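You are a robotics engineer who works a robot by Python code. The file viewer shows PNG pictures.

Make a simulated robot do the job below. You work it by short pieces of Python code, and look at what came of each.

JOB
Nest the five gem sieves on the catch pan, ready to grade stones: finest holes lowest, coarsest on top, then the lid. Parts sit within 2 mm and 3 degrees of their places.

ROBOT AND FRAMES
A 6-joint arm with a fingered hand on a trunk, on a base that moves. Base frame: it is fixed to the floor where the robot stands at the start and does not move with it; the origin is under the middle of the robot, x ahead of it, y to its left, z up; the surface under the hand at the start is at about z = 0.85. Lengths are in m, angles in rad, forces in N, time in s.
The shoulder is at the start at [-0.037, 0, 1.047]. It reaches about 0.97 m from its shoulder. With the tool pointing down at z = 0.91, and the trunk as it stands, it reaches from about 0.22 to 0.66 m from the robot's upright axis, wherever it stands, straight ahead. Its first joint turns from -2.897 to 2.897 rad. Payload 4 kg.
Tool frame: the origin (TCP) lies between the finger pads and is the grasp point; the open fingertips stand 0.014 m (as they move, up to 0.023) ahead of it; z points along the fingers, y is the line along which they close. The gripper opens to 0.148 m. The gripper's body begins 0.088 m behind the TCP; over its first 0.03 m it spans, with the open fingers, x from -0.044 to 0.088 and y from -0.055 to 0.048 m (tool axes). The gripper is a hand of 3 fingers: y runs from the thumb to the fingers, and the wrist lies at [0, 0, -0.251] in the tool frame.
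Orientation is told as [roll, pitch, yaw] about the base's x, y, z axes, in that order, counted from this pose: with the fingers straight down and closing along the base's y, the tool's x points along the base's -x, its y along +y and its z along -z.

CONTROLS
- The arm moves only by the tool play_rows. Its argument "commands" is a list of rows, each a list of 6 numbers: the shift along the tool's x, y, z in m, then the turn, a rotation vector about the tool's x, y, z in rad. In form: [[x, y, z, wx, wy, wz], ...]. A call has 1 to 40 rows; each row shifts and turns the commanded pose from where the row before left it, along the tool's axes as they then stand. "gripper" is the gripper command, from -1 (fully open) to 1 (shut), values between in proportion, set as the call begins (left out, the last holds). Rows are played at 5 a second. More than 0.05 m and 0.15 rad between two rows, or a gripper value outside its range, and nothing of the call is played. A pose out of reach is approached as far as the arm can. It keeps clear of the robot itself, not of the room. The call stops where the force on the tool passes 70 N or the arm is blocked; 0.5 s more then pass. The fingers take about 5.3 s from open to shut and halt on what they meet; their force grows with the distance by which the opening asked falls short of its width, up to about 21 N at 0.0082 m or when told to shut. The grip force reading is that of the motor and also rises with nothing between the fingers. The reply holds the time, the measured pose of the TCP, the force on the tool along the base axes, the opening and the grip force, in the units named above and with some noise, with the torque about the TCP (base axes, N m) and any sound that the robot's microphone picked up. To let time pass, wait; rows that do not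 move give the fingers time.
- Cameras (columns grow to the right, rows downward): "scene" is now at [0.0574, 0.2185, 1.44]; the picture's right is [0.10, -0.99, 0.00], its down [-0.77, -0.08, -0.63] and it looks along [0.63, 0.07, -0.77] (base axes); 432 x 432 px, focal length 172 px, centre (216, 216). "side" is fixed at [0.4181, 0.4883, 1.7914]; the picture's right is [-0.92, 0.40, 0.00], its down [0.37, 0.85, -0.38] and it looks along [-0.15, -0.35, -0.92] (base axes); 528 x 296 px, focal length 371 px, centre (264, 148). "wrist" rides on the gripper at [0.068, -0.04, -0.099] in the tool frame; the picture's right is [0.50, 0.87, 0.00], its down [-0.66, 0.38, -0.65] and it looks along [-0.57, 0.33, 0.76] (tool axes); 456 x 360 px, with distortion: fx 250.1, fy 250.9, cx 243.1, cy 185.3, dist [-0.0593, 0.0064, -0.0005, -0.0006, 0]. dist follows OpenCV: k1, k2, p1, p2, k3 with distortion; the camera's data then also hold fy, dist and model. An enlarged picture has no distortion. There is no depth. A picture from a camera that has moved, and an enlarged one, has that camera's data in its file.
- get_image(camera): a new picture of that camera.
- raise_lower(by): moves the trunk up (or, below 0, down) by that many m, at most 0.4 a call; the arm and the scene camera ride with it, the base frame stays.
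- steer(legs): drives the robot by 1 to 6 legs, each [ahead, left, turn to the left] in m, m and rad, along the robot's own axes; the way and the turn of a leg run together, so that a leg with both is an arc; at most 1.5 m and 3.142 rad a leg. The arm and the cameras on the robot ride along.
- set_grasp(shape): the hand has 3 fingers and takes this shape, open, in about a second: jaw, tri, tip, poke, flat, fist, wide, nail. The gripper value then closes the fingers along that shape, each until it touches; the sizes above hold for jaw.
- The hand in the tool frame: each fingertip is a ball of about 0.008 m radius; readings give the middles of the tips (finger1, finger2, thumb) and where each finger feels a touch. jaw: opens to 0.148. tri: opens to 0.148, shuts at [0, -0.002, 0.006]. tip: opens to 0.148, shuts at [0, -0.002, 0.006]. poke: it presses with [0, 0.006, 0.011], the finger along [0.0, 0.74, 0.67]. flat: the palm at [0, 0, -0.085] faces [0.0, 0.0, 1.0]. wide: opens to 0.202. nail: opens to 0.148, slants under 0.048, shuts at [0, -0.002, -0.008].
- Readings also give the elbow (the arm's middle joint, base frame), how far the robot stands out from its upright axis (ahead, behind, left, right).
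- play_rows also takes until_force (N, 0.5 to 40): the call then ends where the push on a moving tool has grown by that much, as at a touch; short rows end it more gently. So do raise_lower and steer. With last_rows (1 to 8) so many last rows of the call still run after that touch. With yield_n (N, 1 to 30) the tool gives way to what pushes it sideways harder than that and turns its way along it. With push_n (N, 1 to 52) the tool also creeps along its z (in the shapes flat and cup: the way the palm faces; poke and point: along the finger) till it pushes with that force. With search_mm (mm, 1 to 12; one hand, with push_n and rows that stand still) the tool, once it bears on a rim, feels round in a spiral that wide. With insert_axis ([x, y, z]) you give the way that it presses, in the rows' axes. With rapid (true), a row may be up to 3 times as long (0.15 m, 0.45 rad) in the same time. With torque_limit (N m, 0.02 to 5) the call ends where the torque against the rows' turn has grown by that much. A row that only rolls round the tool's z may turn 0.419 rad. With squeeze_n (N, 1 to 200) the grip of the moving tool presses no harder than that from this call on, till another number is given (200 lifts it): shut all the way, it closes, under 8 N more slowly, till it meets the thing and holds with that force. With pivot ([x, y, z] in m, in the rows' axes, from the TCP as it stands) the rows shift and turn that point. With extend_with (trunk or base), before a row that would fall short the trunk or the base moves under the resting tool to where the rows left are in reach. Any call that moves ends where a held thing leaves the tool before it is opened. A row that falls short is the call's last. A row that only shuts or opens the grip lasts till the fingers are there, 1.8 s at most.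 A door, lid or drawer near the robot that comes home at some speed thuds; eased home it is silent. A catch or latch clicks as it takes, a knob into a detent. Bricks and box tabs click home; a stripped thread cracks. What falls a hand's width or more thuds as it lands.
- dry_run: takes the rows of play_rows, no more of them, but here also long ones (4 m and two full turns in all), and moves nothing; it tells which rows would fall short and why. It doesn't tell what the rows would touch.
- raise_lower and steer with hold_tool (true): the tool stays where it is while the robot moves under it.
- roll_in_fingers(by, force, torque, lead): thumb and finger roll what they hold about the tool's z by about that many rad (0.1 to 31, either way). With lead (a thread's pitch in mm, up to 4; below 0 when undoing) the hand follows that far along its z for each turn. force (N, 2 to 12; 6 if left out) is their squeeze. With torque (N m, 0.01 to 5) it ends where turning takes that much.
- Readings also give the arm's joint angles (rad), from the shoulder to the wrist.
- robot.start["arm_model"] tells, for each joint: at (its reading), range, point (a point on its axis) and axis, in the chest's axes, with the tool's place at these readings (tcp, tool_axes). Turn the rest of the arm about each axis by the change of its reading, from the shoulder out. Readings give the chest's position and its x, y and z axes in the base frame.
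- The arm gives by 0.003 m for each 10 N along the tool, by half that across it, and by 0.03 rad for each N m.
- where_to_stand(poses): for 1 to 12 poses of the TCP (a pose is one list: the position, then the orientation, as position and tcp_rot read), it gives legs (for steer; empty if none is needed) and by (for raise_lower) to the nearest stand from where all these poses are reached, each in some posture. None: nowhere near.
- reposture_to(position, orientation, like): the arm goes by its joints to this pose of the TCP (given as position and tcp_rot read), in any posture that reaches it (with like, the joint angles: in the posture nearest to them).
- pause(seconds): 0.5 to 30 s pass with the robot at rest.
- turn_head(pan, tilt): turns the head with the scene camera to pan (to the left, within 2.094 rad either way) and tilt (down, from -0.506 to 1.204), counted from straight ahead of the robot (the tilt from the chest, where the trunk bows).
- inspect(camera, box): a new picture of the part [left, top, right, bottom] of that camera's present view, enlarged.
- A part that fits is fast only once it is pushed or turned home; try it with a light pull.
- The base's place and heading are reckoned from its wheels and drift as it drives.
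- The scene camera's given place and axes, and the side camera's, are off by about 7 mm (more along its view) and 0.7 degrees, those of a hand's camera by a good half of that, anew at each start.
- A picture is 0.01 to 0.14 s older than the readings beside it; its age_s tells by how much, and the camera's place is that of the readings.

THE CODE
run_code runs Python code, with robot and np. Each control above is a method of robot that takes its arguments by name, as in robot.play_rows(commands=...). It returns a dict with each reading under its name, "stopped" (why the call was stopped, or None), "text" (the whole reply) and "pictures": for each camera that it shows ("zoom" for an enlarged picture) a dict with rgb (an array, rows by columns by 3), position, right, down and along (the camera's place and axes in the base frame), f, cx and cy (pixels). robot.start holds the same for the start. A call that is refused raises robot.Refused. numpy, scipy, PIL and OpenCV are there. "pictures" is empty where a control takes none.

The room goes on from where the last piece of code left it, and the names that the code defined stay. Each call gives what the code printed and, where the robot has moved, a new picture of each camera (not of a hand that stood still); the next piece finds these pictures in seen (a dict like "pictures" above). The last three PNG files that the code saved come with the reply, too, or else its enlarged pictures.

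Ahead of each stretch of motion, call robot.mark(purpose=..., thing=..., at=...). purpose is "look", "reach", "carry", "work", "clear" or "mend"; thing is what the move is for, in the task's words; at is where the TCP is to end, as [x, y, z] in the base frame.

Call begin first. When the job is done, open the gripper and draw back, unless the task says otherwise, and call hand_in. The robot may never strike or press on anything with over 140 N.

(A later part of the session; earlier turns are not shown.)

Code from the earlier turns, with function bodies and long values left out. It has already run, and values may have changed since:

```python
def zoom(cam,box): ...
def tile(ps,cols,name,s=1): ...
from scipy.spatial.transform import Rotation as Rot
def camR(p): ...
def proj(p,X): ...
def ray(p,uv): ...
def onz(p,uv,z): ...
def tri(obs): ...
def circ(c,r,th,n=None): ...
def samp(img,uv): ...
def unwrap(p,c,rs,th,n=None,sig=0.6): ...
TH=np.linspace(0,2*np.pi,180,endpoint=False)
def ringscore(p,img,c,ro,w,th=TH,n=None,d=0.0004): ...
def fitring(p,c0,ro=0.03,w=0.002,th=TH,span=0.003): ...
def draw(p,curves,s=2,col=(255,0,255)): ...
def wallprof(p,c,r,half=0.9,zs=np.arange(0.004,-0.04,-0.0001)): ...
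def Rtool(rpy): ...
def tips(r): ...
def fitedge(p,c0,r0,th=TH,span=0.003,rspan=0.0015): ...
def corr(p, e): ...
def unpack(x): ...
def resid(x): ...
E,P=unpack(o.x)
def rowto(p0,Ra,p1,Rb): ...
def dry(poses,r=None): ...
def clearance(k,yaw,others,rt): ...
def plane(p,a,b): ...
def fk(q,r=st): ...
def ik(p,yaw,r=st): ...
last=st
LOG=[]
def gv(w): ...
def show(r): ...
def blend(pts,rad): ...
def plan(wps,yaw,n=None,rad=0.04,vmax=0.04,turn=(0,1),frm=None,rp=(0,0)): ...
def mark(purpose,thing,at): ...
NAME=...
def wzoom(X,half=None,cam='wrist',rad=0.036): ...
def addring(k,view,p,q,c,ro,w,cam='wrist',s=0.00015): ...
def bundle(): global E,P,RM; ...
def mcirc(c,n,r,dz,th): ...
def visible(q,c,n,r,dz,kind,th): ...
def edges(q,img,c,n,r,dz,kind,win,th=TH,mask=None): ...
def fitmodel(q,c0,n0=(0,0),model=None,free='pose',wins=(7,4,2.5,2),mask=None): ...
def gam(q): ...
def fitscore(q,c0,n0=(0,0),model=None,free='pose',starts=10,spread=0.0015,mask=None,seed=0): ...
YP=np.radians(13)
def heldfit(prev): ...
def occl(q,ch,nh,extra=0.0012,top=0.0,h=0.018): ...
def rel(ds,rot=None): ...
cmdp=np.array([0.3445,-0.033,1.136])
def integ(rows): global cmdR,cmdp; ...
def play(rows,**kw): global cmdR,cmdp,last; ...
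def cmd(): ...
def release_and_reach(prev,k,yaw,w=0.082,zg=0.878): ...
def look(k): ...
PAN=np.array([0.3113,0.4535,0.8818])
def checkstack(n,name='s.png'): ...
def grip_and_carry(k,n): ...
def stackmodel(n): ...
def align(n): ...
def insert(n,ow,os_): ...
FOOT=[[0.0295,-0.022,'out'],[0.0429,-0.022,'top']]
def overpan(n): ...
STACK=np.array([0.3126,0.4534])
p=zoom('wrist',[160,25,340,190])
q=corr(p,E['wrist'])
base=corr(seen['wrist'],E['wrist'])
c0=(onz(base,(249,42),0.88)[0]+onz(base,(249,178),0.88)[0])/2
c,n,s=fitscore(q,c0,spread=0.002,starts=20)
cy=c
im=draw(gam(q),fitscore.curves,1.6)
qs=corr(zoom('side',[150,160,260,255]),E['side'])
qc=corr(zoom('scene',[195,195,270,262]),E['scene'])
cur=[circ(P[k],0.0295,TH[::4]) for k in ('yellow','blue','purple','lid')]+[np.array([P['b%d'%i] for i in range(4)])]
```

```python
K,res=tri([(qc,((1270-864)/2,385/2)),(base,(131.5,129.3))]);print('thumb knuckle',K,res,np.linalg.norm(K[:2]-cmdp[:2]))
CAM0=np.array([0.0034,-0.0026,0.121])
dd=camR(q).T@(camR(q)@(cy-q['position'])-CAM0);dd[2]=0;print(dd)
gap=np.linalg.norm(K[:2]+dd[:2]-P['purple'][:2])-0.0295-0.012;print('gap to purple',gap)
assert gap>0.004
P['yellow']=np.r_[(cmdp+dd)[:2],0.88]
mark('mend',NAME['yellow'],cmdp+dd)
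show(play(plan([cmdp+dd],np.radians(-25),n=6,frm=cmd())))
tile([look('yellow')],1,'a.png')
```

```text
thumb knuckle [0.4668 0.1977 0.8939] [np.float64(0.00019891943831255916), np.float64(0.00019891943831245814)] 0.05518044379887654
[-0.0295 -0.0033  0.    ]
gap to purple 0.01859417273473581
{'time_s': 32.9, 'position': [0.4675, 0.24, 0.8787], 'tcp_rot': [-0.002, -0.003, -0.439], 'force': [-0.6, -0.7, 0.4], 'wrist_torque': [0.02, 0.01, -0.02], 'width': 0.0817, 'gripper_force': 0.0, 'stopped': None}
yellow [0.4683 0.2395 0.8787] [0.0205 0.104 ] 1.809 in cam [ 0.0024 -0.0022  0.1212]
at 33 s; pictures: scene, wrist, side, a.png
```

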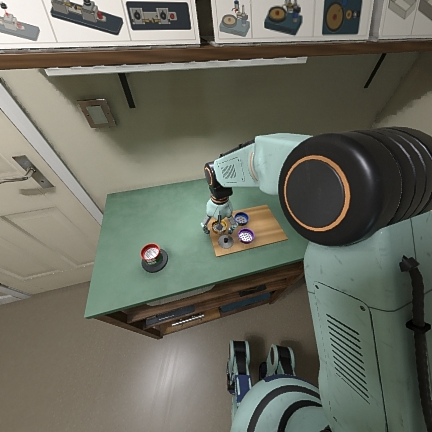

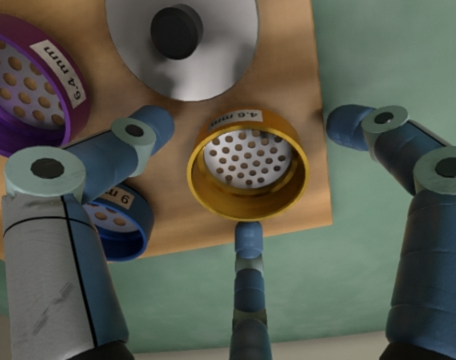

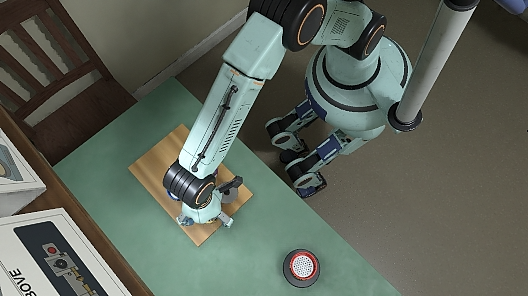

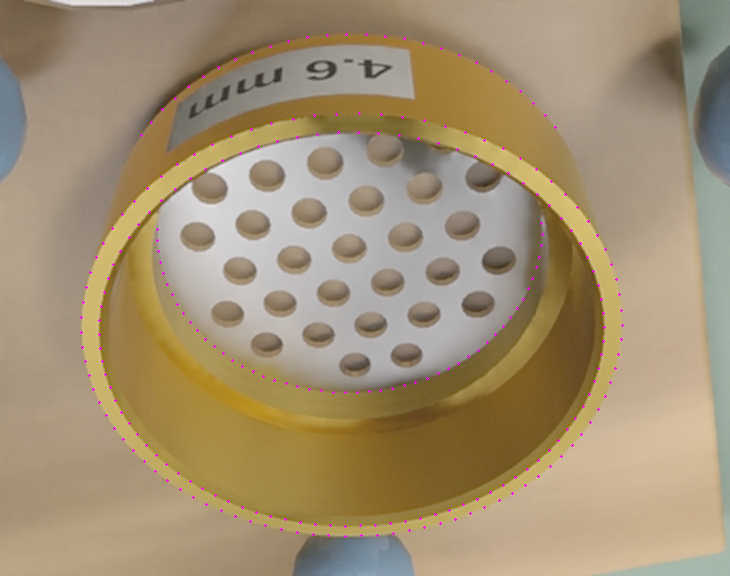

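```python
def plan(wps,yaw,n=None,rad=0.04,vmax=0.04,turn=(0,1),frm=None,rp=(0,0)):
    r=frm or last
    p=np.array(r['position'],float);Ra=Rtool(r['tcp_rot']);Rb=Rtool([rp[0],rp[1],yaw])
    D=blend([p]+list(wps),rad);s=np.r_[0,np.cumsum(np.linalg.norm(np.diff(D,axis=0),axis=1))];L=s[-1]
    n=n or max(4,int(np.ceil(L*1.875/vmax)))
    t=(np.arange(1,n+1)+0.5)/(n+1);u=10*t**3-15*t**4+6*t**5;u[-1]=1
    rv=Rot.from_matrix(Ra.T@Rb).as_rotvec();rows=[];Rp=Ra;path=[]
    for a in u:
        q=np.array([np.interp(a*L,s,D[:,j]) for j in range(3)])
        Rq=Ra@Rot.from_rotvec(rv*np.clip((a-turn[0])/(turn[1]-turn[0]),0,1)).as_matrix()
        rows.append(rowto(p,Rp,q,Rq));p,Rp=q,Rq;path.append(q)
    plan.path=np.array(path);return rows
PITCH=0.0177
def stackmodel(n):
    m=[[0.0295,0,'top'],[0.0276,0,'top']]+[[0.0295,-PITCH*(i+1),'out'] for i in range(n)]
    return m+[[0.0295,-PITCH*n-0.022,'out'],[0.0429,-PITCH*n-0.022,'out']]
def grip_and_carry(k,n):
    mark('reach',NAME[k],cmdp)
    r=play([[0]*6],gripper=1,squeeze_n=10);show(r);print(r.get('touch'))
    assert 0.05<r['width']<0.06 and r['gripper_force']>6
    q=corr(wzoom(PAN+[0,0,PITCH*n],cam='side',rad=0.06),E['side']);c,_,s=fitscore(q,PAN+[0,0,PITCH*n],free='xy');print('stack',c,s[0])
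    assert s[0]>1.5 and np.linalg.norm((c-PAN)[:2])<0.003
    seat=0.8985+PITCH*n;p0=cmdp.copy()
    mark('carry',NAME[k],[*STACK,seat])
    rows=plan([[p0[0],p0[1],0.96+0.005*n],[*STACK,seat+0.062],[*STACK,seat+0.013]],YP,rad=[(0.04,0.08),(0.09,0.03)],frm=cmd(),turn=(0.15,0.8))
    show(play(rows));print('cmd',cmdp,len(rows))
grip_and_carry('yellow',2)
ow,os_=align(2)
```

```text
{'time_s': 34.6, 'position': [0.4676, 0.2401, 0.8785], 'tcp_rot': [-0.002, -0.001, -0.439], 'force': [0.8, 0.9, -0.3], 'wrist_torque': [-0.01, 0.03, 0.01], 'width': 0.0542, 'gripper_force': 10.0, 'stopped': None}
[[0.0267, 0.0145, 0.0055], [-0.0257, 0.015, 0.0067], [0.0001, -0.0288, 0.006]]
stack [0.3107 0.4524 0.9172] 2.411
{'time_s': 38.5, 'position': [0.3117, 0.453, 0.9484], 'tcp_rot': [-0.001, 0.006, 0.222], 'force': [0.1, -0.2, -0.8], 'wrist_torque': [0.0, -0.02, 0.0], 'width': 0.0539, 'gripper_force': 10.0, 'stopped': None}
cmd [0.3126 0.4534 0.9469] 18
held [0.3136 0.4549 0.9498] tilt [0.5804 0.8919] 2.046 in tool [-0.0023  0.0015 -0.0014]
wrist [0.3136 0.4543 0.9171] 1.527 offset [-0.     -0.0007 -0.0327]
scene [0.3113 0.453  0.9178] offset [-0.0002 -0.0006 -0.0327] 1.669 1.449
at 39 s; pictures: scene, wrist, side, a.png, b.png
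```

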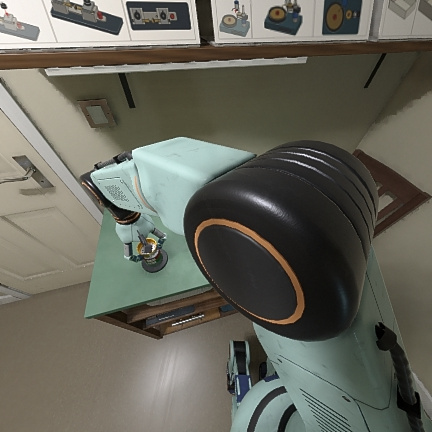

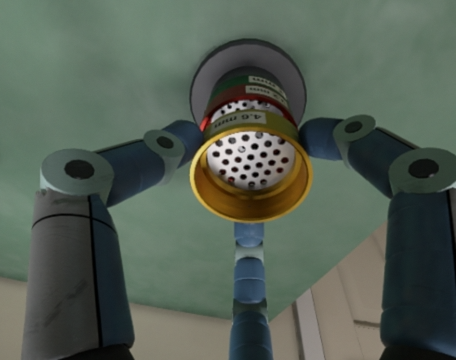

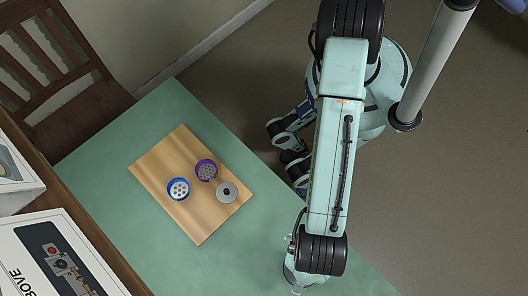

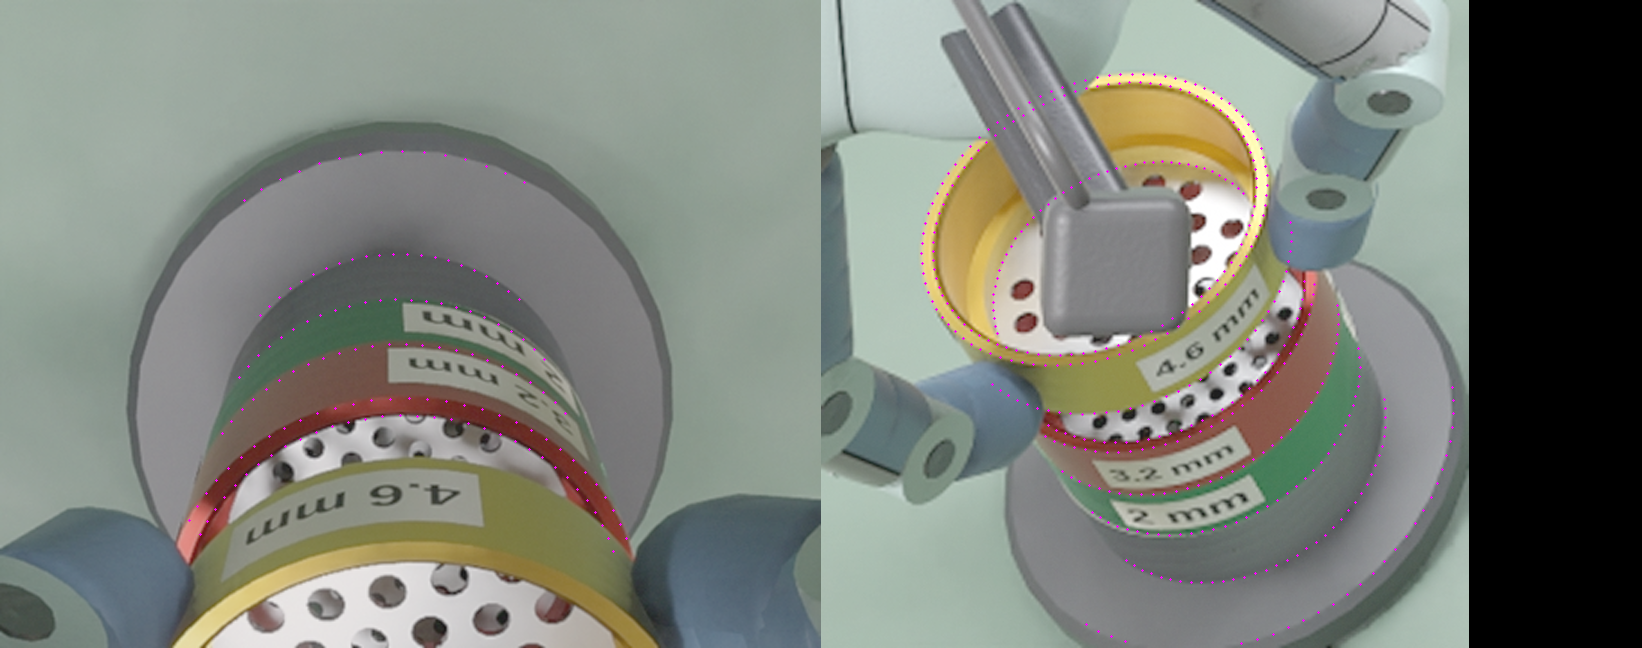

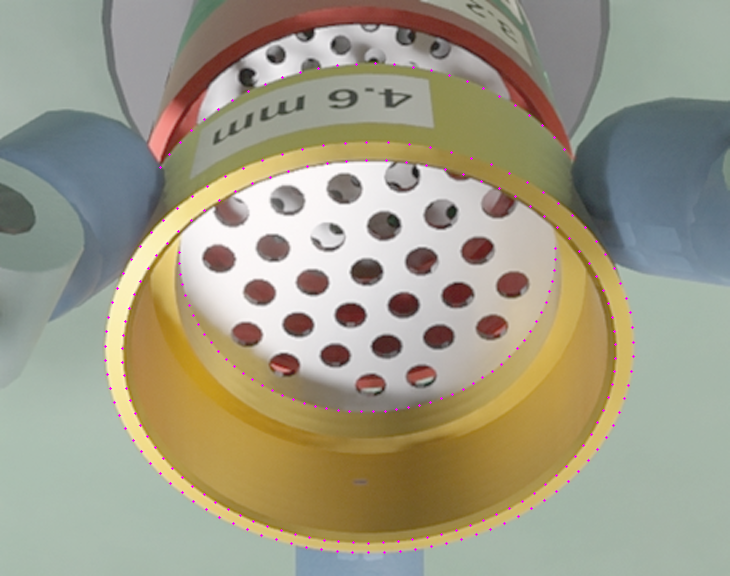

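```python
def overpan(n):
    ch,nh,h,imh=heldfit(np.array([0,-0.0005,-0.001]))
    qz=corr(wzoom(PAN-[0,0,0.022],rad=0.052),E['wrist'])
    c,_,s=fitscore(qz,PAN,model=FOOT,free='xyz',mask=occl(qz,ch,nh,extra=0.0007,h=0.018*(n+1)+0.004));print('over pan',ch-c,s[0],'expected',PITCH*(n+1))
    return draw(gam(qz),fitscore.curves,1.8)
def insert(n,ow,os_,tilt=(0,0)):
    o=(ow+os_)/2;dz=-ow[2]-PITCH
    assert np.linalg.norm((ow-os_)[:2])<0.001 and 0.009<dz<0.018
    a=dz-0.007;w=-np.radians([tilt[0],tilt[1],0])
    ds=[[o[0]*0.7,o[1]*0.7,-a*0.45],[o[0]*0.3,o[1]*0.3,-a*0.55],[0,0,-0.0024],[0,0,-0.0022],[0,0,-0.0017],[0,0,-0.0012],[0,0,-0.0007]]
    show(play(rel(ds,rot=[w*0.6,w*0.4]),until_force=5));print('cmd',cmdp)
    im=overpan(n)
    qc=corr(wzoom(PAN+[0,0,0.018*n],cam='scene',rad=0.06),E['scene'])
    tile([im,draw(gam(qc),[],1.5)],2,'a.png')
insert(2,ow,os_,(0.58,0.89))
```

```text
{'time_s': 40.7, 'position': [0.3126, 0.4531, 0.9333], 'tcp_rot': [-0.01, -0.004, 0.224], 'force': [0.1, 0.1, 0.5], 'wrist_torque': [0.0, 0.04, 0.0], 'width': 0.0543, 'gripper_force': 9.8, 'stopped': "stopped in row 7: the force on the tool changed by as much as was asked; the commanded pose now lies on the row's line, as far along as the tool got"}
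cmd [0.3126 0.4531 0.9333]
held [0.3131 0.4536 0.9358] tilt [ 0.122  -0.0387] 2.008 in tool [-0.0006  0.0004 -0.0025]
over pan [ 0.0012 -0.0005  0.0536] 1.688 expected 0.0531
at 41 s; pictures: scene, wrist, side, a.png
```

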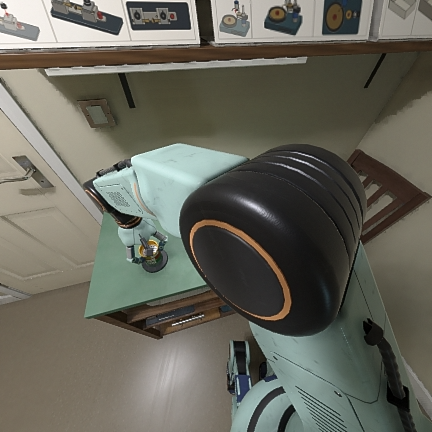

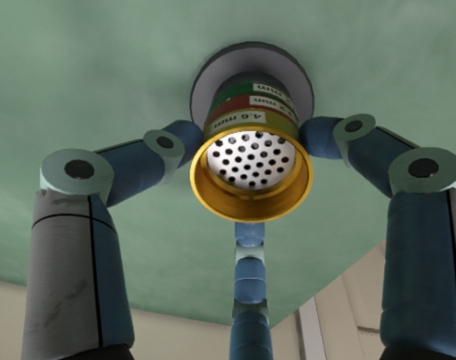

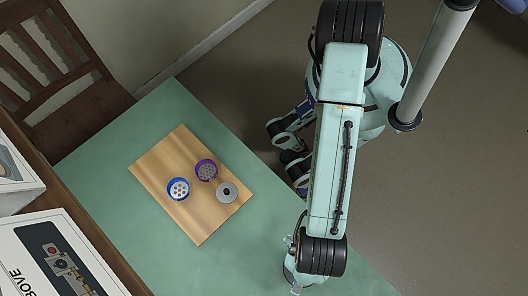

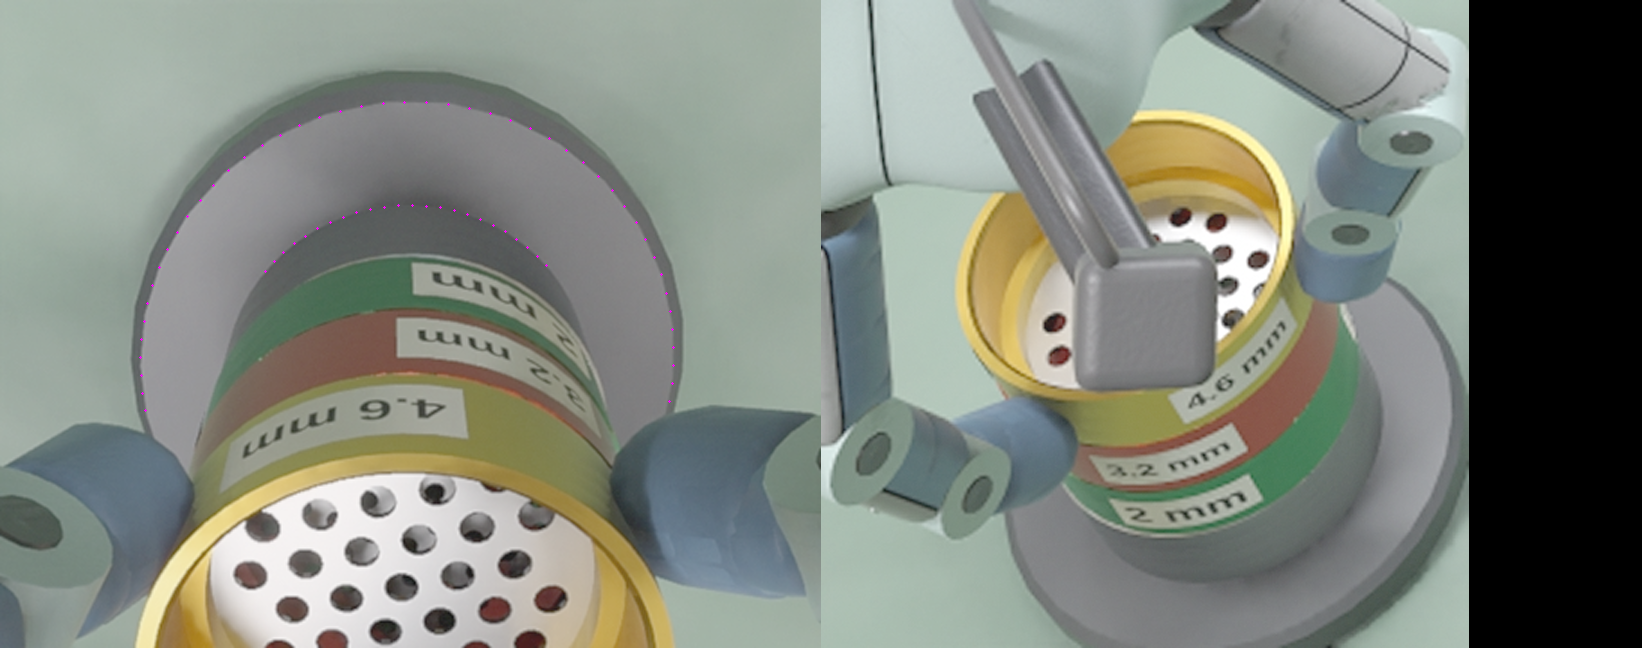

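```python
def sceneoff(n,pitch=0.0178):
    qc=corr(wzoom(PAN+[0,0,0.009*n-0.005],cam='scene',rad=0.065+0.003*n),E['scene'])
    a,_,s=fitscore(qc,PAN+[0,0,pitch*n],free='xy')
    b,_,s2=fitscore(qc,PAN,model=FOOT,free='xy',mask=occl(qc,a,(0,0),h=pitch*n+0.004));print('scene top',a,'pan',b,'diff',a-b,s[0],s2[0])
sceneoff(3)
print(LOG[-1]['text'])
```

```text
scene top [0.3127 0.4533 0.9352] pan [0.3113 0.4536 0.8818] diff [ 0.0014 -0.0003  0.0534] 1.576 1.295
time_s: 40.7
position: [0.3126, 0.4531, 0.9333]
tcp_rot: [-0.01, -0.004, 0.224]
force: [0.1, 0.1, 0.5]
wrist_torque: [0.0, 0.04, 0.0]
width: 0.0543
gripper_force: 9.8
shape: jaw
fingertips: [[0.0312, 0.0173, 0.0063], [-0.0294, 0.018, 0.0064], [0.0003, -0.0343, 0.0062]]
touch: [[0.0259, 0.0139, 0.0066], [-0.0243, 0.0144, 0.0061], [0.0003, -0.0293, 0.0065]]
joint angles: [-0.962, 0.534, 0.0, 1.454, -0.183, 1.059, -0.75]
elbow: [0.1442, 0.1863, 1.3228]
joints allow a turn about the tool's z of: [3.665, -2.269]
trunk travel left (down, up): [-0.198, 0.119]
robot x, y, heading: [0.0007, -0.0009, -0.0]
stands out: [0.371, 0.309, 0.511, 0.26]
chest position: [-0.0668, 0.0006, 1.0518]
chest axes: [[0.9838, 0.0, -0.1794], [0.0, 1.0, 0.0001], [0.1794, -0.0001, 0.9838]]
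head pan, tilt: [0.105, 0.885]
stopped in row 7: the force on the tool changed by as much as was asked; the commanded pose now lies on the row's line, as far along as the tool got
at 41 s; pictures: 166_zoom.png
```

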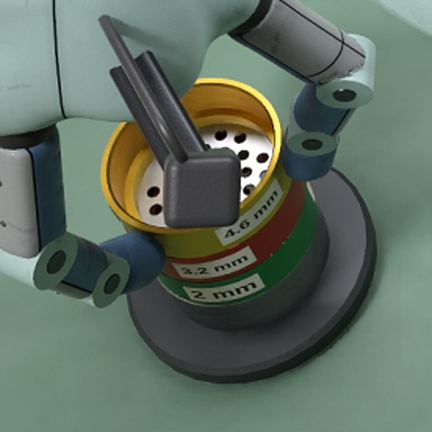

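```python
cmdR=Rot.from_rotvec(-np.radians([0.58,0.89,0])).as_matrix()@Rtool([0,0,YP]);cmdp=np.array([0.3125,0.4528,0.9331])
def play(rows,**kw):
    global last,cmdp,cmdR
    last=robot.play_rows(commands=[[float(a) for a in r] for r in rows],**kw);LOG.append({k:v for k,v in last.items() if k!='pictures'})
    integ(rows)
    if last['stopped']:
        if np.linalg.norm((cmdp-last['position'])[:2])<0.003: cmdp[2]=last['position'][2]
        else: cmdp=np.array(last['position']);cmdR=Rtool(last['tcp_rot'])
    return last
show(play(rel([[-0.0007,0.0002,0],[-0.0005,0.0002,0]])))
im=overpan(2);sceneoff(3);tile([im],1,'a.png')
```

```text
{'time_s': 41.2, 'position': [0.3117, 0.4516, 0.9341], 'tcp_rot': [-0.012, -0.013, 0.225], 'force': [-0.7, -0.6, 0.7], 'wrist_torque': [-0.04, 0.01, 0.0], 'width': 0.0543, 'gripper_force': 9.4, 'stopped': None}
held [0.313  0.4529 0.9361] tilt [ 0.1468 -0.4375] 2.044 in tool [-0.0016  0.0009 -0.002 ]
over pan [ 0.0002 -0.0008  0.0539] 1.689 expected 0.0531
scene top [0.3119 0.4531 0.9352] pan [0.3114 0.4536 0.8818] diff [ 0.0006 -0.0006  0.0534] 1.5 1.3
at 41 s; pictures: scene, wrist, side, a.png
```

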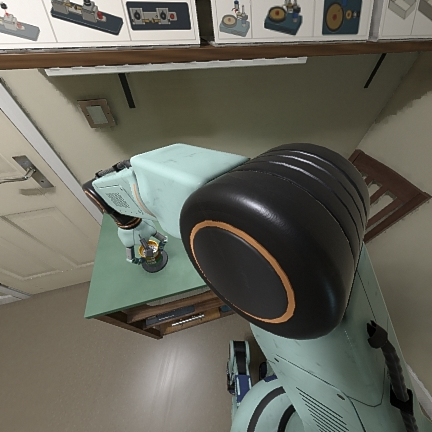

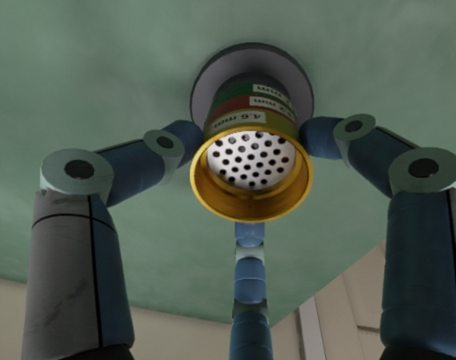

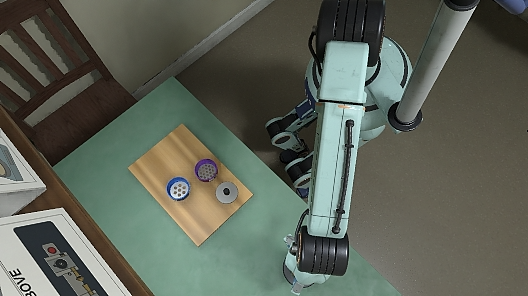

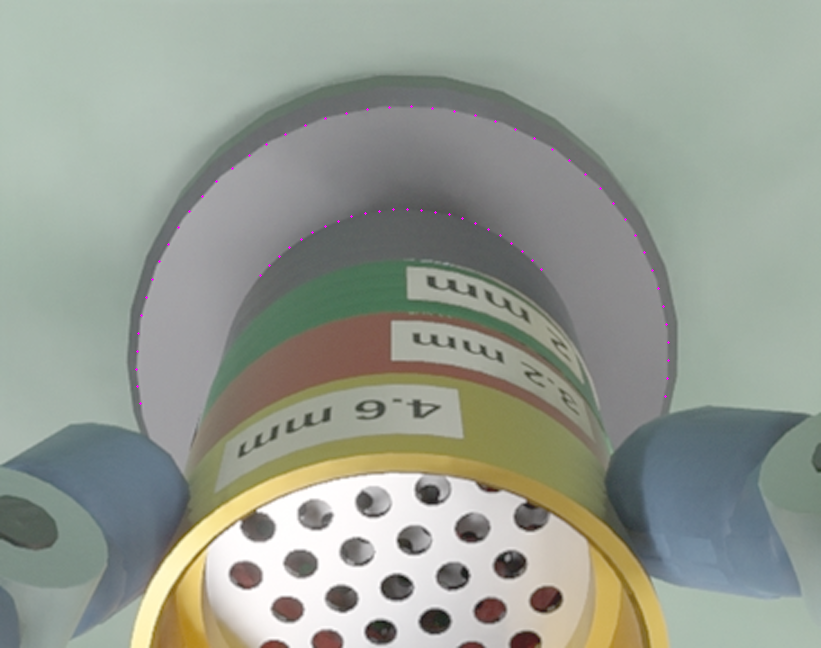

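```python
def release_and_reach(prev,k,yaw,w=0.082,zg=0.878,down=True):
    p0=cmdp.copy();g=P[k]
    mark('clear',NAME[prev],p0+[0,0,0.04])
    show(play([[0]*6],gripper=gv(0.082)))
    assert last['width']>0.075
    mark('reach',NAME[k],[g[0],g[1],zg])
    rows=plan([p0+[0,0,0.06],[g[0],g[1],0.97],[g[0],g[1],0.92]],yaw,rad=[(0.028,0.07),(0.08,0.04)],frm=cmd(),turn=(0.15,0.9))
    show(play(rows,gripper=gv(w)));print('cmd',cmdp,len(rows))
    if not down: return
    p=wzoom(P[k]-[0,0,0.002],rad=0.039);q=corr(p,E['wrist']);c,n,s=fitscore(q,P[k],free='xyz')
    dd=camR(q).T@(camR(q)@(c-q['position'])-CAM0);print(k,c,s[0],'to go',dd)
    assert s[0]>1.2 and np.linalg.norm(dd[:2])<0.005 and abs(dd[2]+0.042)<0.005
    show(play(plan([cmdp+dd],yaw,n=5,frm=cmd())));print('cmd',cmdp)
release_and_reach('yellow','purple',np.radians(27))
tile([look('purple')],1,'a.png');checkstack(3)
```

```text
{'time_s': 42.4, 'position': [0.3118, 0.4519, 0.9339], 'tcp_rot': [-0.012, -0.013, 0.225], 'force': [-0.3, 0.2, -0.4], 'wrist_torque': [0.01, 0.02, -0.01], 'width': 0.0814, 'gripper_force': 0.1, 'stopped': None}
{'time_s': 46.7, 'position': [0.434, 0.1343, 0.9194], 'tcp_rot': [0.003, 0.001, 0.47], 'force': [0.7, 0.0, 0.4], 'wrist_torque': [0.01, -0.01, 0.03], 'width': 0.0812, 'gripper_force': 0.0, 'stopped': None}
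cmd [0.4352 0.1344 0.92  ] 20
purple [0.4359 0.1346 0.8806] 2.108 to go [ 0.0003  0.0009 -0.0407]
{'time_s': 48.0, 'position': [0.4354, 0.1349, 0.8796], 'tcp_rot': [0.003, 0.001, 0.47], 'force': [0.3, -0.2, 0.0], 'wrist_torque': [0.01, 0.02, 0.01], 'width': 0.0812, 'gripper_force': 0.1, 'stopped': None}
cmd [0.4355 0.1353 0.8793]
purple [0.4368 0.1346 0.8786] [-0.0723  0.0368] 1.959 in cam [ 0.0031 -0.0032  0.1219]
side top [0.311  0.4525 0.9358] 2.61
scene top [0.3116 0.4528 0.9358] 2.152
at 48 s; pictures: scene, wrist, side, a.png, s.png
```

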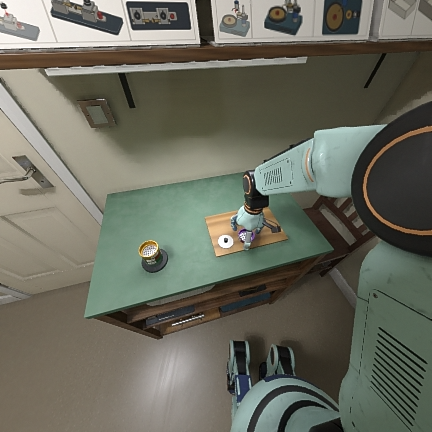

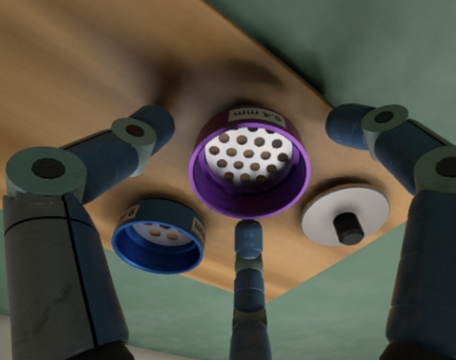

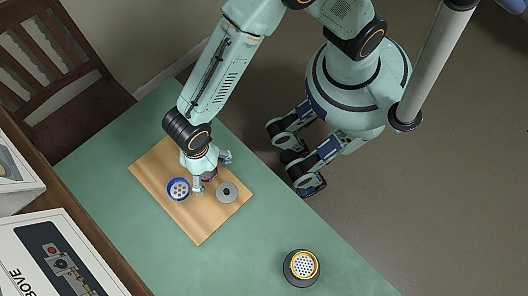

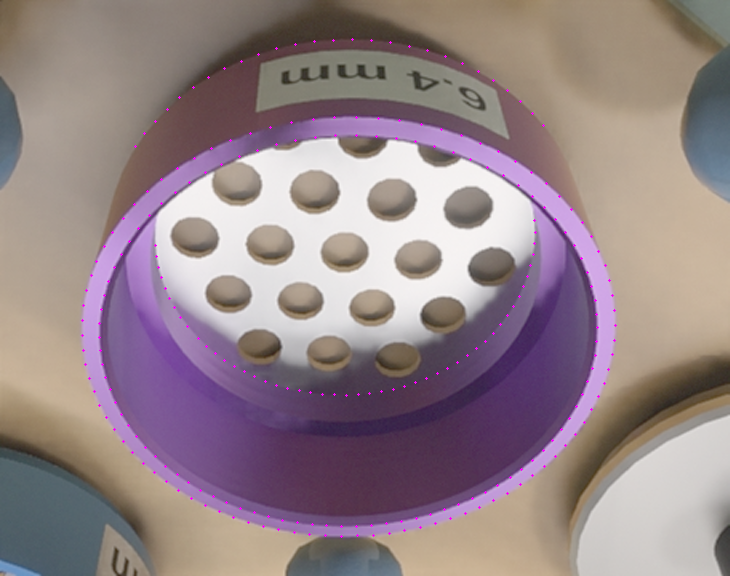

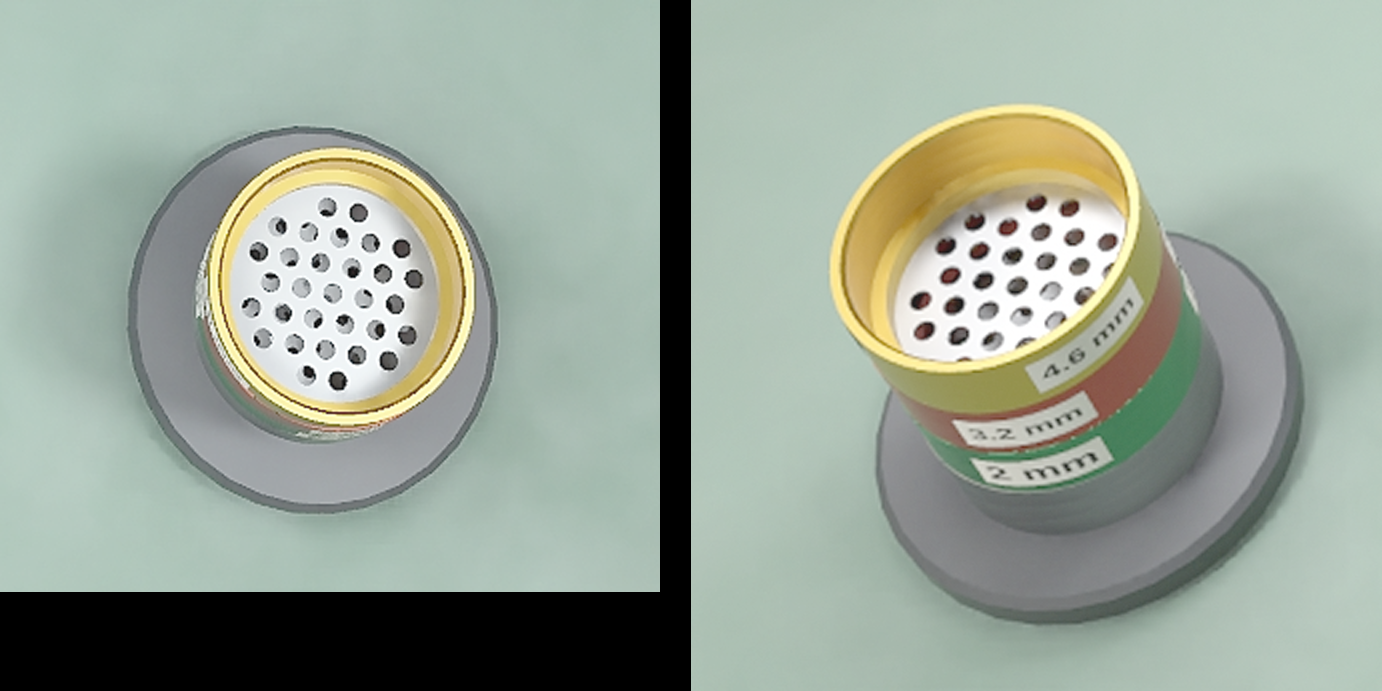

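```python
PITCH=0.0178;STACK=np.array([0.3122,0.4532])
grip_and_carry('purple',3)
ow,os_=align(3)
```

```text
{'time_s': 49.8, 'position': [0.4356, 0.1351, 0.8794], 'tcp_rot': [0.003, 0.001, 0.47], 'force': [-0.1, 0.6, 0.3], 'wrist_torque': [-0.01, 0.01, 0.0], 'width': 0.0536, 'gripper_force': 10.3, 'stopped': None}
[[0.0272, 0.0146, 0.0059], [-0.025, 0.0148, 0.0061], [0.0001, -0.0282, 0.0059]]
stack [0.311  0.4525 0.9352] 2.621
{'time_s': 54.7, 'position': [0.3129, 0.4533, 0.9647], 'tcp_rot': [0.002, -0.003, 0.231], 'force': [0.7, 0.5, -0.6], 'wrist_torque': [-0.01, 0.01, 0.0], 'width': 0.0536, 'gripper_force': 9.9, 'stopped': None}
cmd [0.3122 0.4532 0.9649] 22
held [0.3121 0.4563 0.9656] tilt [-0.3665  0.0786] 1.923 in tool [ 0.0001  0.0031 -0.0009]
wrist [0.3118 0.4542 0.9367] 1.554 offset [-0.0003 -0.002  -0.0289]
scene [0.3114 0.4531 0.9358] offset [-0.0008 -0.0024 -0.0289] 1.683 1.557
at 55 s; pictures: scene, wrist, side, a.png, b.png
```

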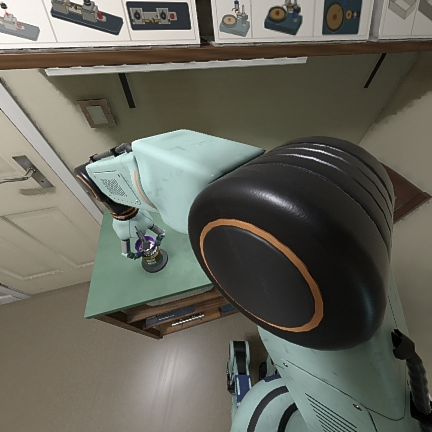

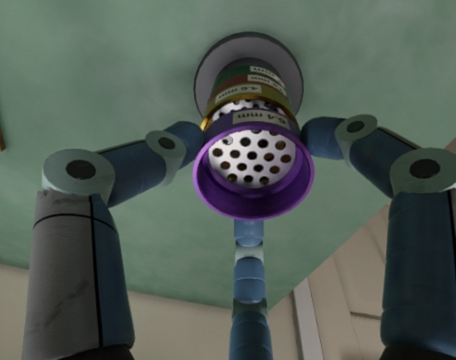

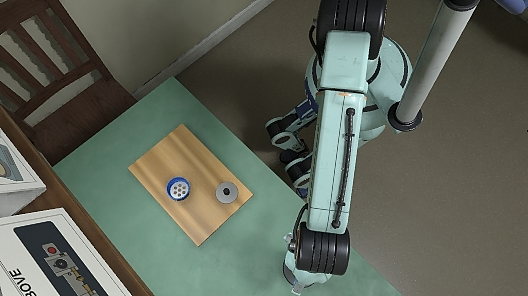

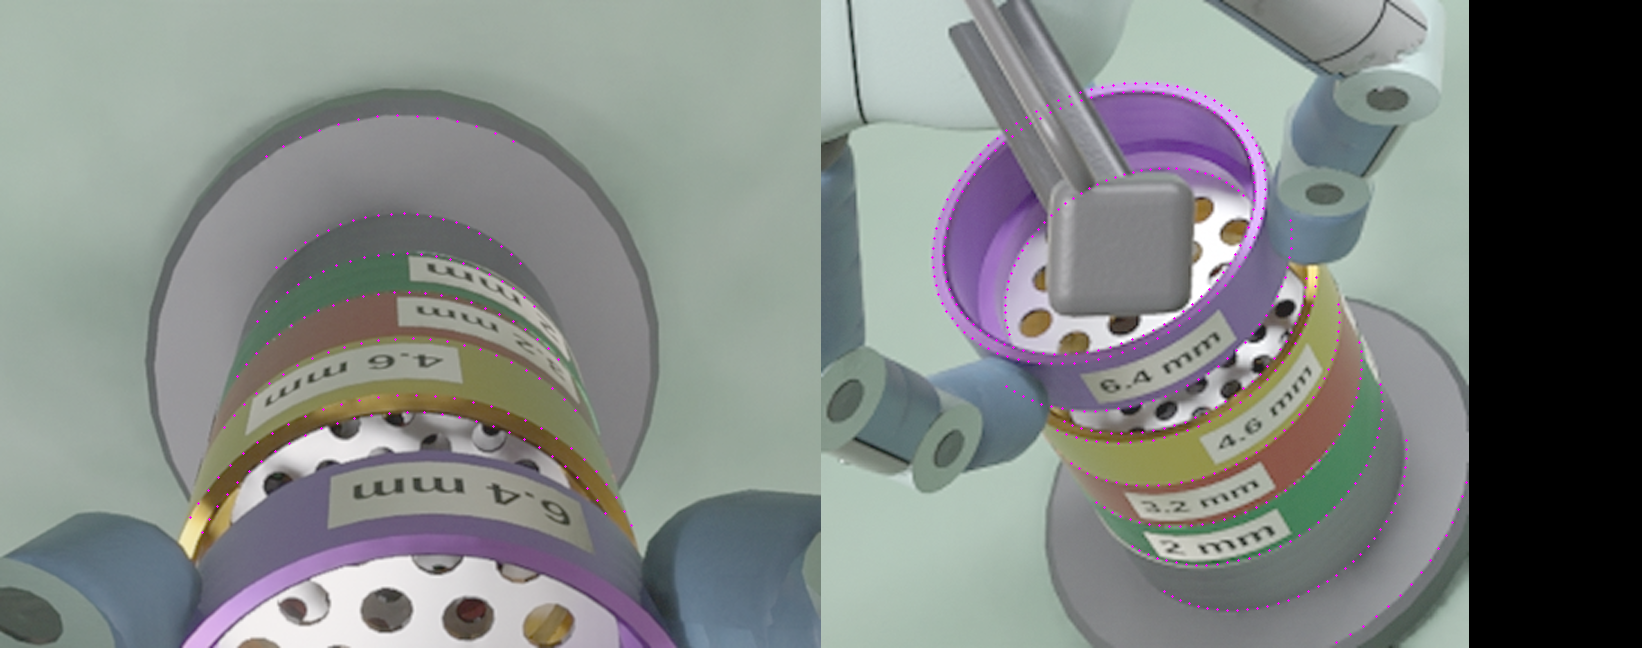

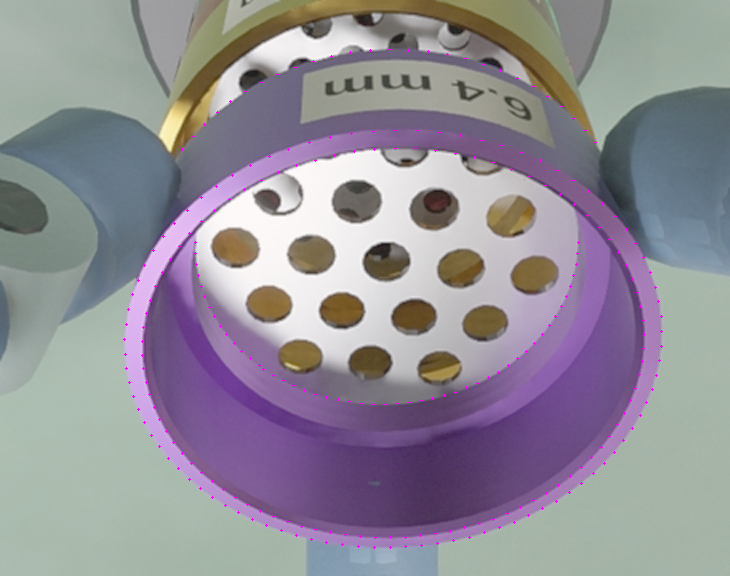

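```python
b=np.array([0,0.0004,0])
insert(3,ow+b,os_+b);sceneoff(4)
```

```text
{'time_s': 56.3, 'position': [0.3106, 0.4526, 0.9536], 'tcp_rot': [0.002, -0.003, 0.231], 'force': [-0.8, -0.1, 0.0], 'wrist_torque': [0.01, 0.01, -0.05], 'width': 0.0536, 'gripper_force': 9.6, 'stopped': None}
cmd [0.3116 0.4514 0.9527]
held [0.3123 0.4539 0.9538] tilt [0.0413 0.1151] 1.919 in tool [-0.0019  0.0009 -0.0002]
over pan [-0.0003 -0.0005  0.0717] 1.809 expected 0.0712
scene top [0.3111 0.4536 0.953 ] pan [0.3112 0.4536 0.8818] diff [-0.0001 -0.      0.0712] 1.689 1.428
at 56 s; pictures: scene, wrist, side, a.png
```

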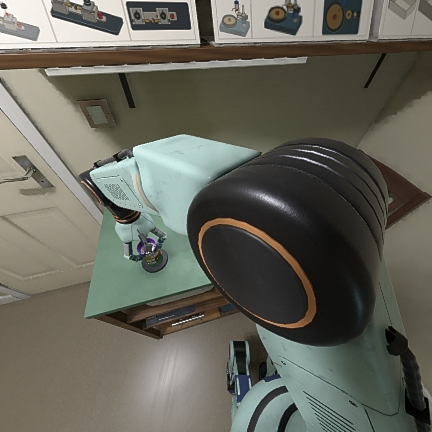

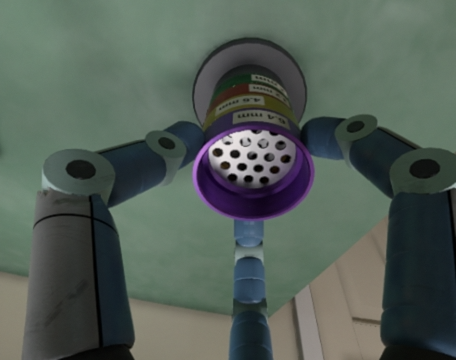

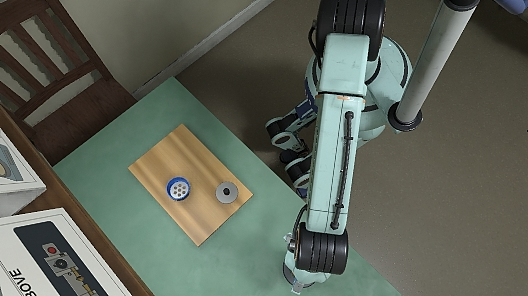

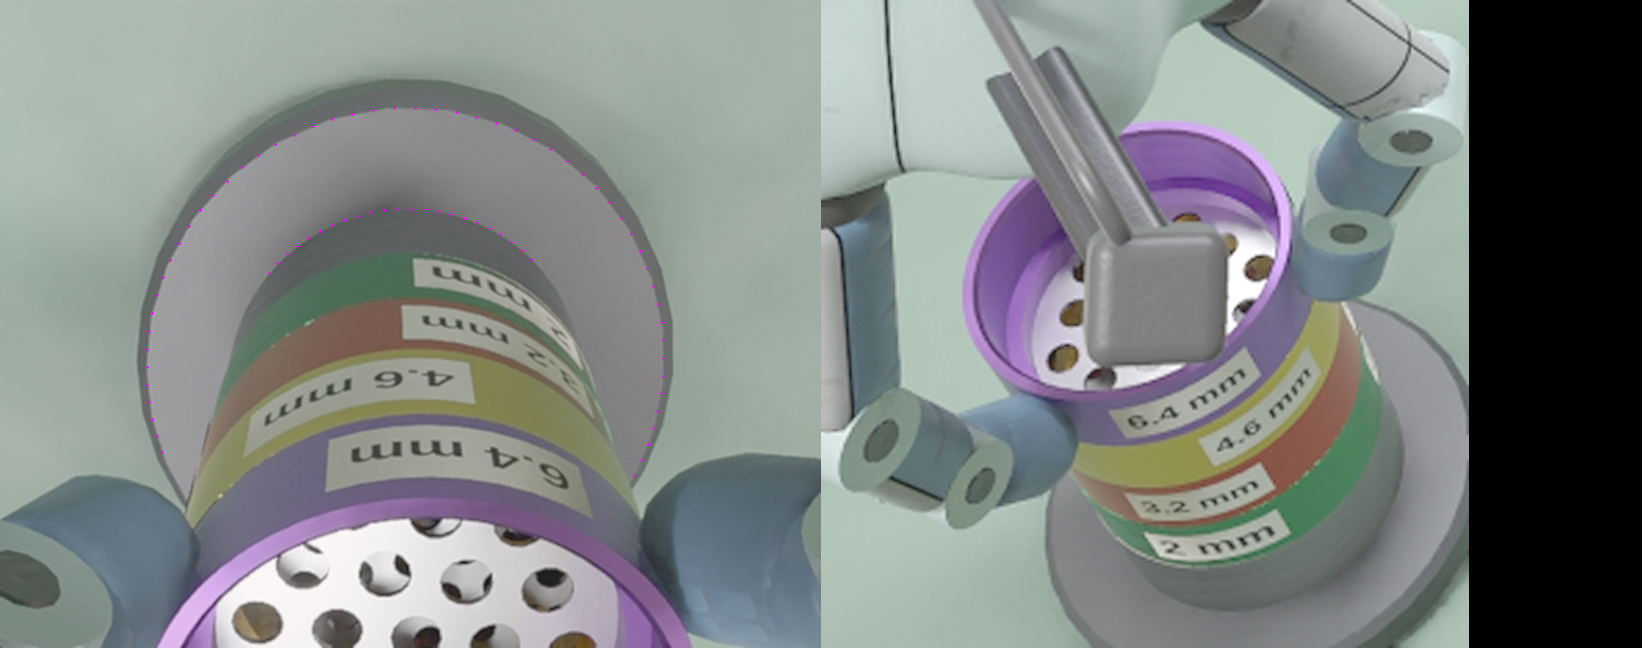

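```python
STACK=np.array([0.3119,0.4523]);PITCH=0.0179
release_and_reach('purple','blue',YP)
tile([look('blue')],1,'a.png');checkstack(4)
print(dry([(cmdp+[0,0,0.1],YP),([*STACK,1.035],YP),([*STACK,0.97],YP)],r=last))
```

```text
{'time_s': 57.4, 'position': [0.3106, 0.4525, 0.9535], 'tcp_rot': [0.002, -0.003, 0.231], 'force': [-0.5, -0.8, -0.2], 'wrist_torque': [0.02, 0.0, 0.03], 'width': 0.0821, 'gripper_force': 0.0, 'stopped': None}
{'time_s': 61.9, 'position': [0.518, 0.1539, 0.9191], 'tcp_rot': [0.002, -0.001, 0.231], 'force': [0.2, -0.5, 1.1], 'wrist_torque': [-0.01, 0.0, -0.01], 'width': 0.0822, 'gripper_force': 0.2, 'stopped': None}
cmd [0.5176 0.1529 0.92  ] 21
blue [0.519  0.1539 0.8797] 2.188 to go [ 0.0003 -0.0007 -0.0405]
{'time_s': 63.2, 'position': [0.517, 0.1537, 0.8786], 'tcp_rot': [0.002, -0.003, 0.231], 'force': [-0.1, -0.1, -0.2], 'wrist_torque': [-0.02, 0.02, 0.01], 'width': 0.0822, 'gripper_force': 0.0, 'stopped': None}
cmd [0.518  0.1521 0.8795]
blue [0.5188 0.1533 0.8795] [-0.1094  0.0346] 1.832 in cam [ 0.004  -0.0025  0.1209]
side top [0.3103 0.4527 0.9538] 2.419
scene top [0.3108 0.4532 0.9538] 2.108
every row is in reach
fingertips at the last pose, as now bent (base frame): [[0.267, 0.467, 0.965], [0.351, 0.486, 0.964], [0.325, 0.404, 0.965]]
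at 63 s; pictures: scene, wrist, side, a.png, s.png
```

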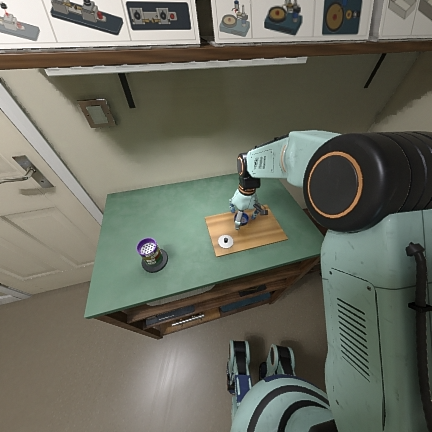

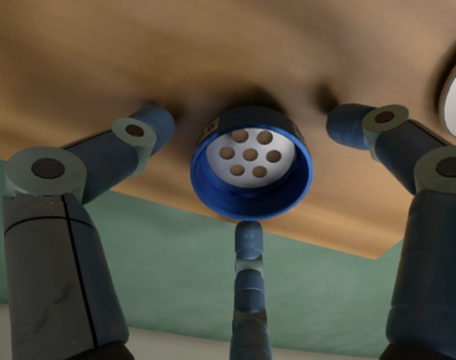

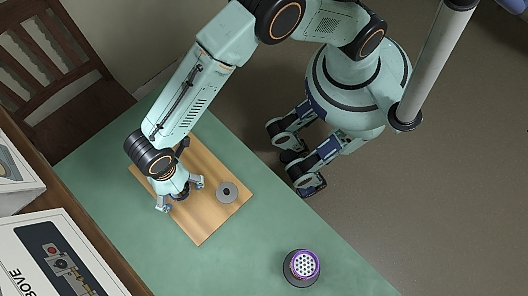

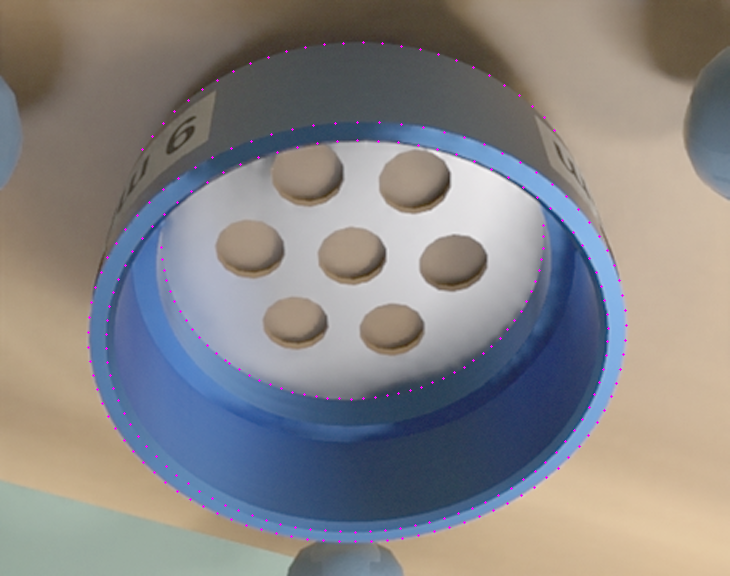

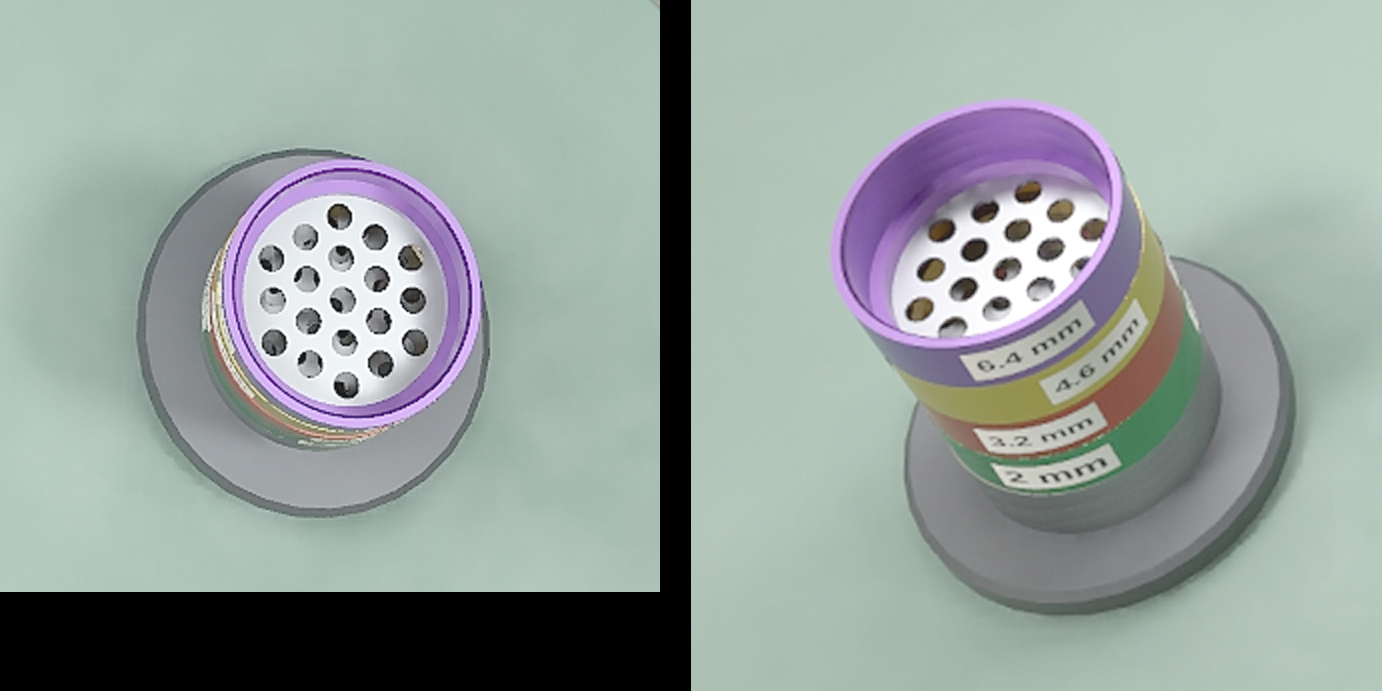

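```python
grip_and_carry('blue',4)
ow,os_=align(4)
```

```text
{'time_s': 65.0, 'position': [0.517, 0.1537, 0.8783], 'tcp_rot': [0.002, -0.003, 0.231], 'force': [-0.4, -0.5, -0.3], 'wrist_torque': [0.02, 0.01, -0.02], 'width': 0.0533, 'gripper_force': 10.2, 'stopped': None}
[[0.0266, 0.0152, 0.006], [-0.0257, 0.015, 0.0068], [0.0005, -0.0274, 0.0058]]
stack [0.3103 0.4527 0.9534] 2.439
{'time_s': 70.1, 'position': [0.3117, 0.4528, 0.982], 'tcp_rot': [0.002, -0.003, 0.231], 'force': [-0.3, -0.4, 0.3], 'wrist_torque': [0.02, 0.03, -0.02], 'width': 0.0534, 'gripper_force': 10.3, 'stopped': None}
cmd [0.3119 0.4523 0.9831] 23
held [0.3114 0.4525 0.9841] tilt [ 0.6871 -0.0819] 1.957 in tool [ 0.0003 -0.0002 -0.0021]
wrist [0.3114 0.4523 0.9526] 1.57 offset [-0.     -0.0002 -0.0315]
scene [0.311  0.4532 0.9538] offset [ 0.0001  0.     -0.0315] 1.694 1.59
at 70 s; pictures: scene, wrist, side, a.png, b.png
```

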